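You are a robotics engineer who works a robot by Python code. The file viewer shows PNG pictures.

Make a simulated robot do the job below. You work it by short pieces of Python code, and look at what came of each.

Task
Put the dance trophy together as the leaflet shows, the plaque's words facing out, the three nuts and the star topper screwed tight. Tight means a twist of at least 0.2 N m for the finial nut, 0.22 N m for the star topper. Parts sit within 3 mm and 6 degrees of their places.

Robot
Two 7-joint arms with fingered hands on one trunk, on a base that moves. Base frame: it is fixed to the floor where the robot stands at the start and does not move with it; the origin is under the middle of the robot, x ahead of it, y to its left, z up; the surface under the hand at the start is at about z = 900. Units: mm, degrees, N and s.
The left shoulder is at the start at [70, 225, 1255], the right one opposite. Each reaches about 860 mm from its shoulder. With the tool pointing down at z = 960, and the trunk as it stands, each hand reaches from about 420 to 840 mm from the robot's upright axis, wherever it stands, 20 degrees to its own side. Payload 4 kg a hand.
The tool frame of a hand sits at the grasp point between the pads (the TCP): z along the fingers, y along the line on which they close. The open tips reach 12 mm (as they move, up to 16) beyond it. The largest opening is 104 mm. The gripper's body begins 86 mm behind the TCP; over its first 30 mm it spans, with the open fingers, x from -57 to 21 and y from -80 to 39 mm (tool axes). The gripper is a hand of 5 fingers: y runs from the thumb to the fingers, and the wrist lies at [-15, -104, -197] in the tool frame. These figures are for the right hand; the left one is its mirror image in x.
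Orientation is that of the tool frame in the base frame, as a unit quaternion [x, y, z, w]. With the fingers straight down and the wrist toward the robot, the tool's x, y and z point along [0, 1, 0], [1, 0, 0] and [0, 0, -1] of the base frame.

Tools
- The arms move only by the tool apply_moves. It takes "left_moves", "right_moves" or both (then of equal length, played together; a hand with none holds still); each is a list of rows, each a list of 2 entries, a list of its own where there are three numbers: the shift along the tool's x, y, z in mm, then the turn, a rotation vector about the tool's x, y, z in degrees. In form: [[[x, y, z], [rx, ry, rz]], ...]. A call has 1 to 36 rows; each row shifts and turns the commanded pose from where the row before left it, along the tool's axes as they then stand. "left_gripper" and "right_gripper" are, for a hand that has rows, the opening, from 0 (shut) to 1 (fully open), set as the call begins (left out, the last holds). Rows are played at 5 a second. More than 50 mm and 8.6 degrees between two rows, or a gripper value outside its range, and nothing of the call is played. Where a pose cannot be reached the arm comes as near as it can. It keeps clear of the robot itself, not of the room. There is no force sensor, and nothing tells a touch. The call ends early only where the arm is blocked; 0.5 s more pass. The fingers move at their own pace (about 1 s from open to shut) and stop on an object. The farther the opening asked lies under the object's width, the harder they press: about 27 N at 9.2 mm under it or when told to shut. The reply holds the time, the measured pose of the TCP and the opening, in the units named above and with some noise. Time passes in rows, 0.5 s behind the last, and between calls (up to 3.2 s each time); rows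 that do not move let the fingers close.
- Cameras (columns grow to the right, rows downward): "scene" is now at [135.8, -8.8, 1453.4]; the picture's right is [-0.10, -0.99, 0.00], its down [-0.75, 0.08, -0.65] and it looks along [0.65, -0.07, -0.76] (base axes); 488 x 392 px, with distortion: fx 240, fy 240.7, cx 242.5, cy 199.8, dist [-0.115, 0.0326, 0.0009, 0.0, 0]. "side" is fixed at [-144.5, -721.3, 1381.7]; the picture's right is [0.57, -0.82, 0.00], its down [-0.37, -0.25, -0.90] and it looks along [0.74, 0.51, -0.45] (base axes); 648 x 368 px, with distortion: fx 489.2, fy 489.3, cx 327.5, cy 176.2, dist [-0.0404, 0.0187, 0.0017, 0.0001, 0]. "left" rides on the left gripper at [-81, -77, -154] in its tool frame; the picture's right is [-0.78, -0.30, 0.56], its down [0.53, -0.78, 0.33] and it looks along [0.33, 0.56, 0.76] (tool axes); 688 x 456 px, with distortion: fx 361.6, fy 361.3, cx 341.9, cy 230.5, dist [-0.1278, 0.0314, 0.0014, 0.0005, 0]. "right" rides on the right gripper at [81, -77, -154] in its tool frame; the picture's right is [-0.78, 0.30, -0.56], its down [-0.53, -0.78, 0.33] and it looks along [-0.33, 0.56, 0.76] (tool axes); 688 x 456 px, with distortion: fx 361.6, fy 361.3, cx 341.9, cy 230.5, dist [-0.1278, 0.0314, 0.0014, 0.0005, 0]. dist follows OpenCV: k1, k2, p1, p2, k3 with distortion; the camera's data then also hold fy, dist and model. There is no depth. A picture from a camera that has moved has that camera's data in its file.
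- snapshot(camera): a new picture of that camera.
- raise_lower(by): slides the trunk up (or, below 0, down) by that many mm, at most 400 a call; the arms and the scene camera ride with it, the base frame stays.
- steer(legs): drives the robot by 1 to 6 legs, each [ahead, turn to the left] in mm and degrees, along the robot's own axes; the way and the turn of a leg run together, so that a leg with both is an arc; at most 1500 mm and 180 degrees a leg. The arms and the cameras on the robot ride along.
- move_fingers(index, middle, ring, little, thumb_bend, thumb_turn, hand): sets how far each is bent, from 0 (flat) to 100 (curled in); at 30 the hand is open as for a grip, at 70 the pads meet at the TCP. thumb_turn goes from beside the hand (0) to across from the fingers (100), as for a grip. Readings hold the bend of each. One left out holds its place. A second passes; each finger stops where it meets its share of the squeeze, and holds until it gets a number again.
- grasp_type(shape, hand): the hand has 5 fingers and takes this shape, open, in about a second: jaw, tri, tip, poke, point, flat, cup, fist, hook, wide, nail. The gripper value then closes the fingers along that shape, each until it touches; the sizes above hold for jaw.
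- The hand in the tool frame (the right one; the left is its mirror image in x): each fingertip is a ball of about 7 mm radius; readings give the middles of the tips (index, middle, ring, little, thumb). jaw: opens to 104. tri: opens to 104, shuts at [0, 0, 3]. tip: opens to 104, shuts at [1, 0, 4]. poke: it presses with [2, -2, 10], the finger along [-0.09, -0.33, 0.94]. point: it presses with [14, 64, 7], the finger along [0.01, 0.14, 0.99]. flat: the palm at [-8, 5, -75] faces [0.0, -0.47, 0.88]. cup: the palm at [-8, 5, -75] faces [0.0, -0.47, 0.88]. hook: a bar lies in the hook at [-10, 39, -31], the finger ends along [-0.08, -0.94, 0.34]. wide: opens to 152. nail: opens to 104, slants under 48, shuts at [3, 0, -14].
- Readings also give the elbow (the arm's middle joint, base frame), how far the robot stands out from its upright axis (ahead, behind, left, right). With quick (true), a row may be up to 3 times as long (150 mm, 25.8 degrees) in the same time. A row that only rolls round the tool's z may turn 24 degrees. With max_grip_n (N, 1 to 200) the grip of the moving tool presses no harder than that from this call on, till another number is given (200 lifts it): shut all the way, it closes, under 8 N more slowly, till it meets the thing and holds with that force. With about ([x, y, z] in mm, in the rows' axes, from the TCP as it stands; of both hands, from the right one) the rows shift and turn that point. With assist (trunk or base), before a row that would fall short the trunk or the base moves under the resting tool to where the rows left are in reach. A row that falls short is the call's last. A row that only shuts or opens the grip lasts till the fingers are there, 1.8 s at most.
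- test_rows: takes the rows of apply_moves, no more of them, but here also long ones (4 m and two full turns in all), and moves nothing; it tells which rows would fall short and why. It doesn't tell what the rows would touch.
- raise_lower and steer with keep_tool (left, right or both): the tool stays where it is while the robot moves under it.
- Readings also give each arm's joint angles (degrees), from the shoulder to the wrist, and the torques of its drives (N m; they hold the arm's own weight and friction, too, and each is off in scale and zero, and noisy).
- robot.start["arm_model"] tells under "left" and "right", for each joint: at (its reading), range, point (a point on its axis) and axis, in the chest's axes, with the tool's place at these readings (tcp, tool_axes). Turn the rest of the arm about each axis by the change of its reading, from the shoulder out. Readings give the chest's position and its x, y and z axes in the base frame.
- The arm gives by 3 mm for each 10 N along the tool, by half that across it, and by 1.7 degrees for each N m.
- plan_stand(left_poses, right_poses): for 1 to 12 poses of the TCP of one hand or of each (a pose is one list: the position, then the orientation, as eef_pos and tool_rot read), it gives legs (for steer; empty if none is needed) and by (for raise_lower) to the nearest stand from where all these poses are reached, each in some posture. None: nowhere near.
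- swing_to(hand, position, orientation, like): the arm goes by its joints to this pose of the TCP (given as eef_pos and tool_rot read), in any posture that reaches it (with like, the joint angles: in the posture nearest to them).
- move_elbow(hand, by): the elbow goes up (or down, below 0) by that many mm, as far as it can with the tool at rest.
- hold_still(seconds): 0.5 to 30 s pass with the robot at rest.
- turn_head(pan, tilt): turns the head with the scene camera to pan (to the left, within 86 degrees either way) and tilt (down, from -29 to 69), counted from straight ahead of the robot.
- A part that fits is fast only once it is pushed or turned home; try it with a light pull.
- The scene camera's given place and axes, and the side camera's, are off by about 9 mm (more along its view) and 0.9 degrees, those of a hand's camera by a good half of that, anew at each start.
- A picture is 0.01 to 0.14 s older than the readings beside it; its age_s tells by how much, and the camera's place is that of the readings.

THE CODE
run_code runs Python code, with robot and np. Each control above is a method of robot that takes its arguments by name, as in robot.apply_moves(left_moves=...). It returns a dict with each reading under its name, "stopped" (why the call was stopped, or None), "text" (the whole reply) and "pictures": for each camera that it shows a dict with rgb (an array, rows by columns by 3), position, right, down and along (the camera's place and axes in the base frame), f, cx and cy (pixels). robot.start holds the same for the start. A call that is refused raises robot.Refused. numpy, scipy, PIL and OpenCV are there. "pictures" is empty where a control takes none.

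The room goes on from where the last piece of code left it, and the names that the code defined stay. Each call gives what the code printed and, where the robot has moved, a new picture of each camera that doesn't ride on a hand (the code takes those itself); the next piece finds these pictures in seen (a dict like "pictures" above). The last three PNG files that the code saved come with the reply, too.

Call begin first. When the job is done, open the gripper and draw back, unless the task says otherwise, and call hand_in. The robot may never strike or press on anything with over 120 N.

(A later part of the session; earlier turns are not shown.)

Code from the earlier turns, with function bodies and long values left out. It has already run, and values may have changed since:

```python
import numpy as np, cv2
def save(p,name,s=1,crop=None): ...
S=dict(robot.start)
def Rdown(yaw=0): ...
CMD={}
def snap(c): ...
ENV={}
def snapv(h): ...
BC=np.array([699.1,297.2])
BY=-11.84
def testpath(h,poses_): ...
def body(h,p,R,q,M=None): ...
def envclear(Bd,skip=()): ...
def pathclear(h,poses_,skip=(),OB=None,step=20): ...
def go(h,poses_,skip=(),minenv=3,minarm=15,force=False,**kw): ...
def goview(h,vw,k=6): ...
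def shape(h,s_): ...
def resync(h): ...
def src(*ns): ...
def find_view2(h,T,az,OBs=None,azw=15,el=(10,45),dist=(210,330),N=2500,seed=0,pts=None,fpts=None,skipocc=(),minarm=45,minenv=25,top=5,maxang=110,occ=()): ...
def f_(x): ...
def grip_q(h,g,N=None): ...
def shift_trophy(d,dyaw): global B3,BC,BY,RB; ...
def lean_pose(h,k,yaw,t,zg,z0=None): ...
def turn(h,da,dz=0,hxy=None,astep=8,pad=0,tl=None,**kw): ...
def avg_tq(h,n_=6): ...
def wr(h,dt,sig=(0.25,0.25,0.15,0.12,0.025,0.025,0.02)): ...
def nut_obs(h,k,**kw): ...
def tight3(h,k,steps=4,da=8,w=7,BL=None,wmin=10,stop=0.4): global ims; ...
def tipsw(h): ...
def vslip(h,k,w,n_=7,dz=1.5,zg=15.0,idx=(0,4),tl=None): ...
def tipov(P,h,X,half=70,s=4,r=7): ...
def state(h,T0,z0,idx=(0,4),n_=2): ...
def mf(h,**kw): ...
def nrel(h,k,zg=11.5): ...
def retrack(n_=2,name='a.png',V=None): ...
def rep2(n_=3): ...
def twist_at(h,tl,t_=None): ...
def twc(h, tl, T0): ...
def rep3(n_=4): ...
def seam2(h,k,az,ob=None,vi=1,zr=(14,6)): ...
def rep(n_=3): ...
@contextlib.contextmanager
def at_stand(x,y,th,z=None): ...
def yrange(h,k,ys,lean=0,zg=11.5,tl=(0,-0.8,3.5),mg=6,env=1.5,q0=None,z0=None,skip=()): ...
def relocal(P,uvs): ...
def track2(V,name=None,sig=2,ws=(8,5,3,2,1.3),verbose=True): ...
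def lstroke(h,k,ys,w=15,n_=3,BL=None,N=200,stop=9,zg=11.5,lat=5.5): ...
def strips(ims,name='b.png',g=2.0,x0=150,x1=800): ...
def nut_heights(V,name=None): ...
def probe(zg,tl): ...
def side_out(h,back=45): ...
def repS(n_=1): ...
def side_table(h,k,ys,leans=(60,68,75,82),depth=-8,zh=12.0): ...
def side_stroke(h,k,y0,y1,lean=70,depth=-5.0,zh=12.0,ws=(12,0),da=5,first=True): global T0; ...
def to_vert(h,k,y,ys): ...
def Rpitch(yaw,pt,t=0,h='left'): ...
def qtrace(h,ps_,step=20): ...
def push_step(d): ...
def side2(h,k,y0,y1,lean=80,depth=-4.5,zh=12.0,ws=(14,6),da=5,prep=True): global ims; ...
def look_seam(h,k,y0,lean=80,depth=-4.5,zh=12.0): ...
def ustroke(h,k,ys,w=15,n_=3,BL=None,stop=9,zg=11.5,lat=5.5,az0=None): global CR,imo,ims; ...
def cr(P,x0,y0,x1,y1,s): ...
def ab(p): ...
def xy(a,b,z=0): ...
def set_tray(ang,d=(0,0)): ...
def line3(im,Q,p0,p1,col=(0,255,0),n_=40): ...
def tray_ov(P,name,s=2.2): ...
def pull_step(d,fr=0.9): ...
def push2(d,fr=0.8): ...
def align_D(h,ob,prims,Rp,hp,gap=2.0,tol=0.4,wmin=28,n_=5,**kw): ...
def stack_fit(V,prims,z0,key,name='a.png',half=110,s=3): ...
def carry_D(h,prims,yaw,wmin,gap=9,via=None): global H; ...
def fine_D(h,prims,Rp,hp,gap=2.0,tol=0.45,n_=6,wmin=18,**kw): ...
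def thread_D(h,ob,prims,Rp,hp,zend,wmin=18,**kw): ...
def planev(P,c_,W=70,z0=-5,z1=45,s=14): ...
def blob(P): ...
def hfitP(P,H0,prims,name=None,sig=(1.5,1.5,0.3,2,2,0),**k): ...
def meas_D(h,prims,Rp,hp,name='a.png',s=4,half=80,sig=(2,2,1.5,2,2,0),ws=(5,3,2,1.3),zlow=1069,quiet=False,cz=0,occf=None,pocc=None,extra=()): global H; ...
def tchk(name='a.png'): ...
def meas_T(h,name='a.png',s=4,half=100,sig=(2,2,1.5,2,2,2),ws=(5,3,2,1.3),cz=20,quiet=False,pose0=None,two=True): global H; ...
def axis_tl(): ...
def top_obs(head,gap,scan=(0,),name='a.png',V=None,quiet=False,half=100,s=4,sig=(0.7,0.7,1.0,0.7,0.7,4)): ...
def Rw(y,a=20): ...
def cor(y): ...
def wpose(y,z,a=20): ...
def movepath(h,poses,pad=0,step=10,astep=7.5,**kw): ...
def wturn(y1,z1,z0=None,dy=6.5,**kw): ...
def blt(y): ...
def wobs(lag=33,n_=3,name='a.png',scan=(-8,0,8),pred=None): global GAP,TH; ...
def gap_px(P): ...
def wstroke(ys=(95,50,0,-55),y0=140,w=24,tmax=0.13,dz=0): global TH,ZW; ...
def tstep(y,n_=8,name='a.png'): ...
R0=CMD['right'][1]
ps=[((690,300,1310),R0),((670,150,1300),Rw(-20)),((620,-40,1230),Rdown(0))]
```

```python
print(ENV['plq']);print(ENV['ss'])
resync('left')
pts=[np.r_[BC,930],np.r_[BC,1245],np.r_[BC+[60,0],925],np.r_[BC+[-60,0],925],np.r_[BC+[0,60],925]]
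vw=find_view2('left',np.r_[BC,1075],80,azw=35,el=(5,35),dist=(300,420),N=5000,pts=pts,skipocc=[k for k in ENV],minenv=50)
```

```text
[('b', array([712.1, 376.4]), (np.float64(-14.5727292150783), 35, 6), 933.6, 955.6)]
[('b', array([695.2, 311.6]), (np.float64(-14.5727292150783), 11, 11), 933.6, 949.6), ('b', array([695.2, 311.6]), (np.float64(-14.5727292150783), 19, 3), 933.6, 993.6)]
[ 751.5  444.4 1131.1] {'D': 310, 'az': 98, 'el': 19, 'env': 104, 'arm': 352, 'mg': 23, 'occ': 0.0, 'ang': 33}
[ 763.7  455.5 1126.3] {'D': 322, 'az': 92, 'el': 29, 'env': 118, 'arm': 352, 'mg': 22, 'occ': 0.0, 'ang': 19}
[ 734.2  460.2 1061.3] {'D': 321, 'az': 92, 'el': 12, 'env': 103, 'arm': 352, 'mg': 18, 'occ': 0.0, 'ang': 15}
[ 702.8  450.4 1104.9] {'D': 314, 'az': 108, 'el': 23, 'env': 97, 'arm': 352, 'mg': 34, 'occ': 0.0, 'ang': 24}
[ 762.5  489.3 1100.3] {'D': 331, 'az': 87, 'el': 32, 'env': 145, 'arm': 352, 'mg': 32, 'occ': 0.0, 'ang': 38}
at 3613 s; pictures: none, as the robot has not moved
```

```python
goview('left',[vw[2],vw[0],vw[1]])
P1=snapv('left');save(P1,'l.png',2)
```

```text
{'D': 321, 'az': 92, 'el': 12, 'env': 103, 'arm': 352, 'mg': 18, 'occ': 0.0, 'ang': 15}
path (81.3, 'nA') 352 left at [ 734.9  460.5 1060.1] err [ 0.7  0.3 -1.2] [-0.3  0.2 -0.2] w 0.0 t 3615.3
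at 3615 s; pictures: scene, side, l.png
```

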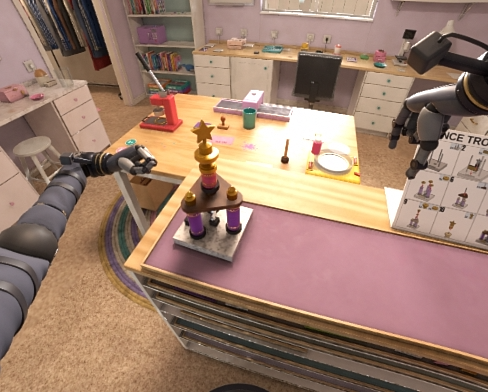

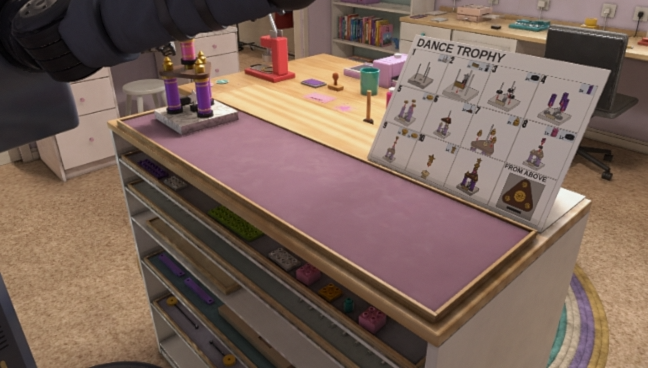

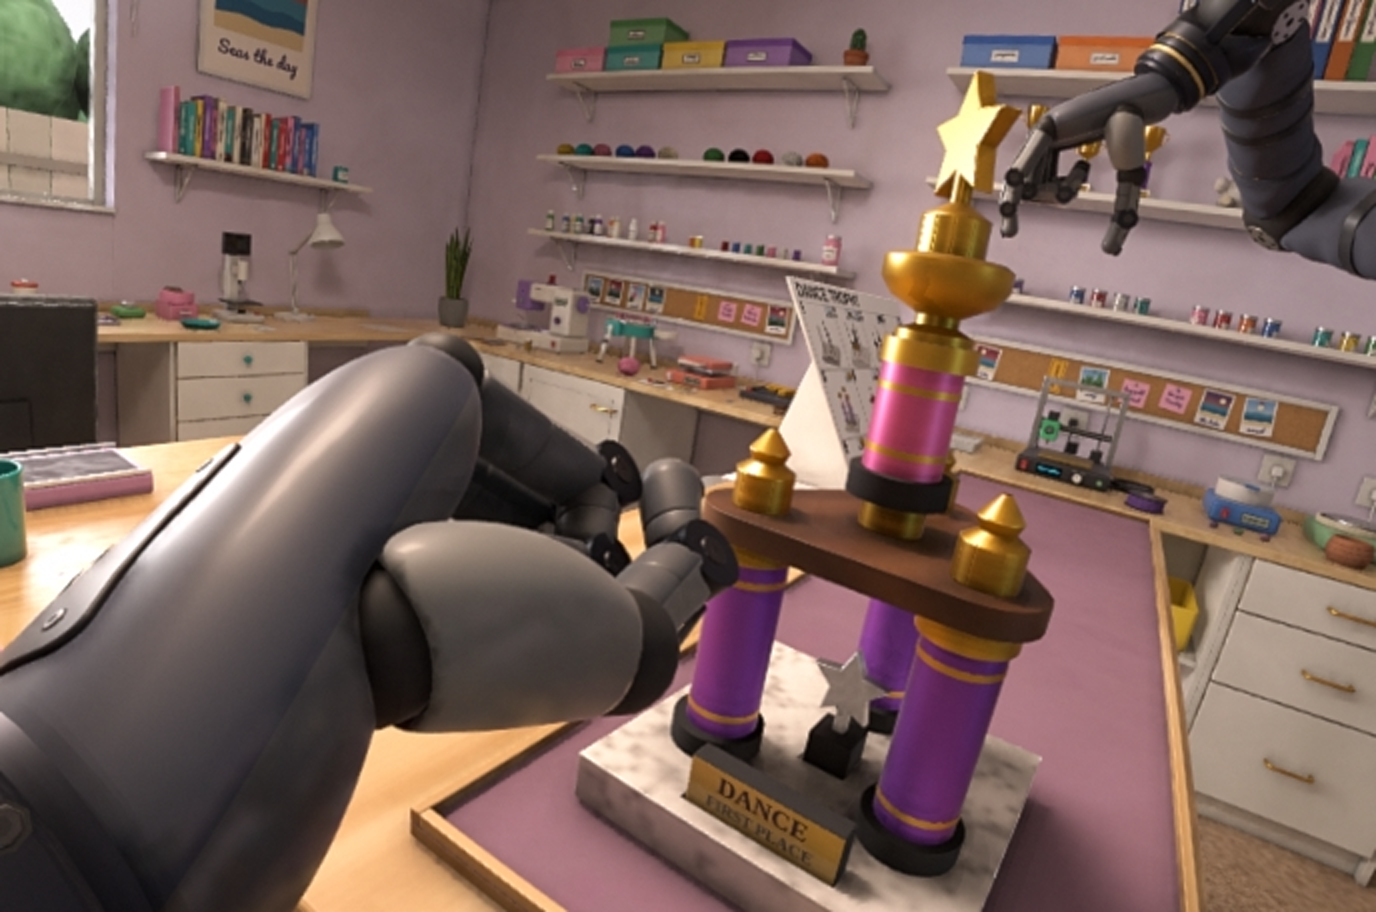

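```python
resync('left');p,R=CMD['left']
ps=[(p+[-10,50,60],R),((640,580,1200),R)]
print(pathclear('left',ps),testpath('left',ps))
r=go('left',ps,minenv=40)
shape('left','jaw');shape('right','jaw')
resync('left');resync('right')
grip_q('left',1.0,200);grip_q('right',1.0,200)
r=robot.hold_still(seconds=2)
print(r['text'][:900])
print(envclear(body('left',*CMD['left'],S['left_joint angles'])),envclear(body('right',*CMD['right'],S['right_joint angles'])))
```

```text
{'ik': True, 'env': (125.1, 'deck'), 'arm': 352, 'mg': 11, 'q': array([  52.4,   54.2,  -19.8,   53.9,  143.3, -103.3,  -29.3])} every row is in reach
path (125.1, 'deck') 352 left at [ 638.   581.1 1200. ] err [-2.   1.1  0. ] [ 0.2 -0.1  0.1] w 0.0 t 3617.8
time_s: 3624.0
left_eef_pos: [638.9, 580.6, 1199.6]
left_tool_rot: [0.815, 0.214, -0.323, 0.43]
left_gripper_width: 97.3
left_shape: jaw
left_bend: [31.0, 30.0, 30.0, 30.0, 34.0, 98.0]
left_fingertips: [[-6.3, 56.9, 2.7], [11.2, 58.9, 3.9], [27.4, 60.3, 1.0], [43.4, 57.2, -19.1], [0.1, -60.5, 1.6]]
left_joint angles: [52.7, 55.1, -21.4, 54.5, 144.7, -102.6, -29.6]
left_joint torques: [10.63, 7.61, 4.82, 5.4, 1.09, 0.46, -0.03]
left_elbow: [368.6, 689.0, 1150.8]
right_eef_pos: [621.1, -39.2, 1231.2]
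right_tool_rot: [0.708, 0.706, 0.001, 0.003]
right_gripper_width: 97.6
right_shape: jaw
right_bend: [31.0, 30.0, 30.0, 31.0, 34.0, 98.0]
right_fingertips: [[5.5, 57.4, 3.8], [-10.9, 59.5, 3.8], [-26.9, 59.0, 0.8], [-42.9, 56.3, -19.7], [0.0, -58.4, 2.4]]
right_joint angles: [118.3, 62.1, -87.8, 120.3, 83.2, -87.5, 58.6]
right_joint torques: [12.47, -3.64, 5.82, -1.09, -0.58, 0.33, -0.06]
right
(202.81148449686663, 'topD') (256.07171455045483, 'leaf')
at 3624 s; pictures: scene, side
```

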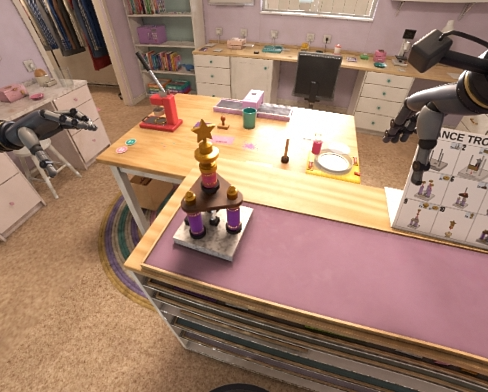

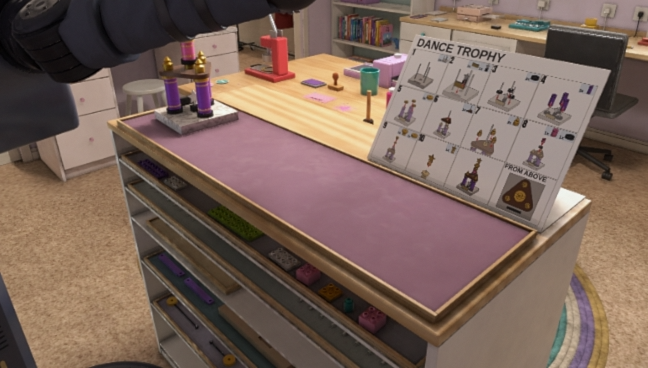

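Request:
hand_in()

```text
Handed in.
```

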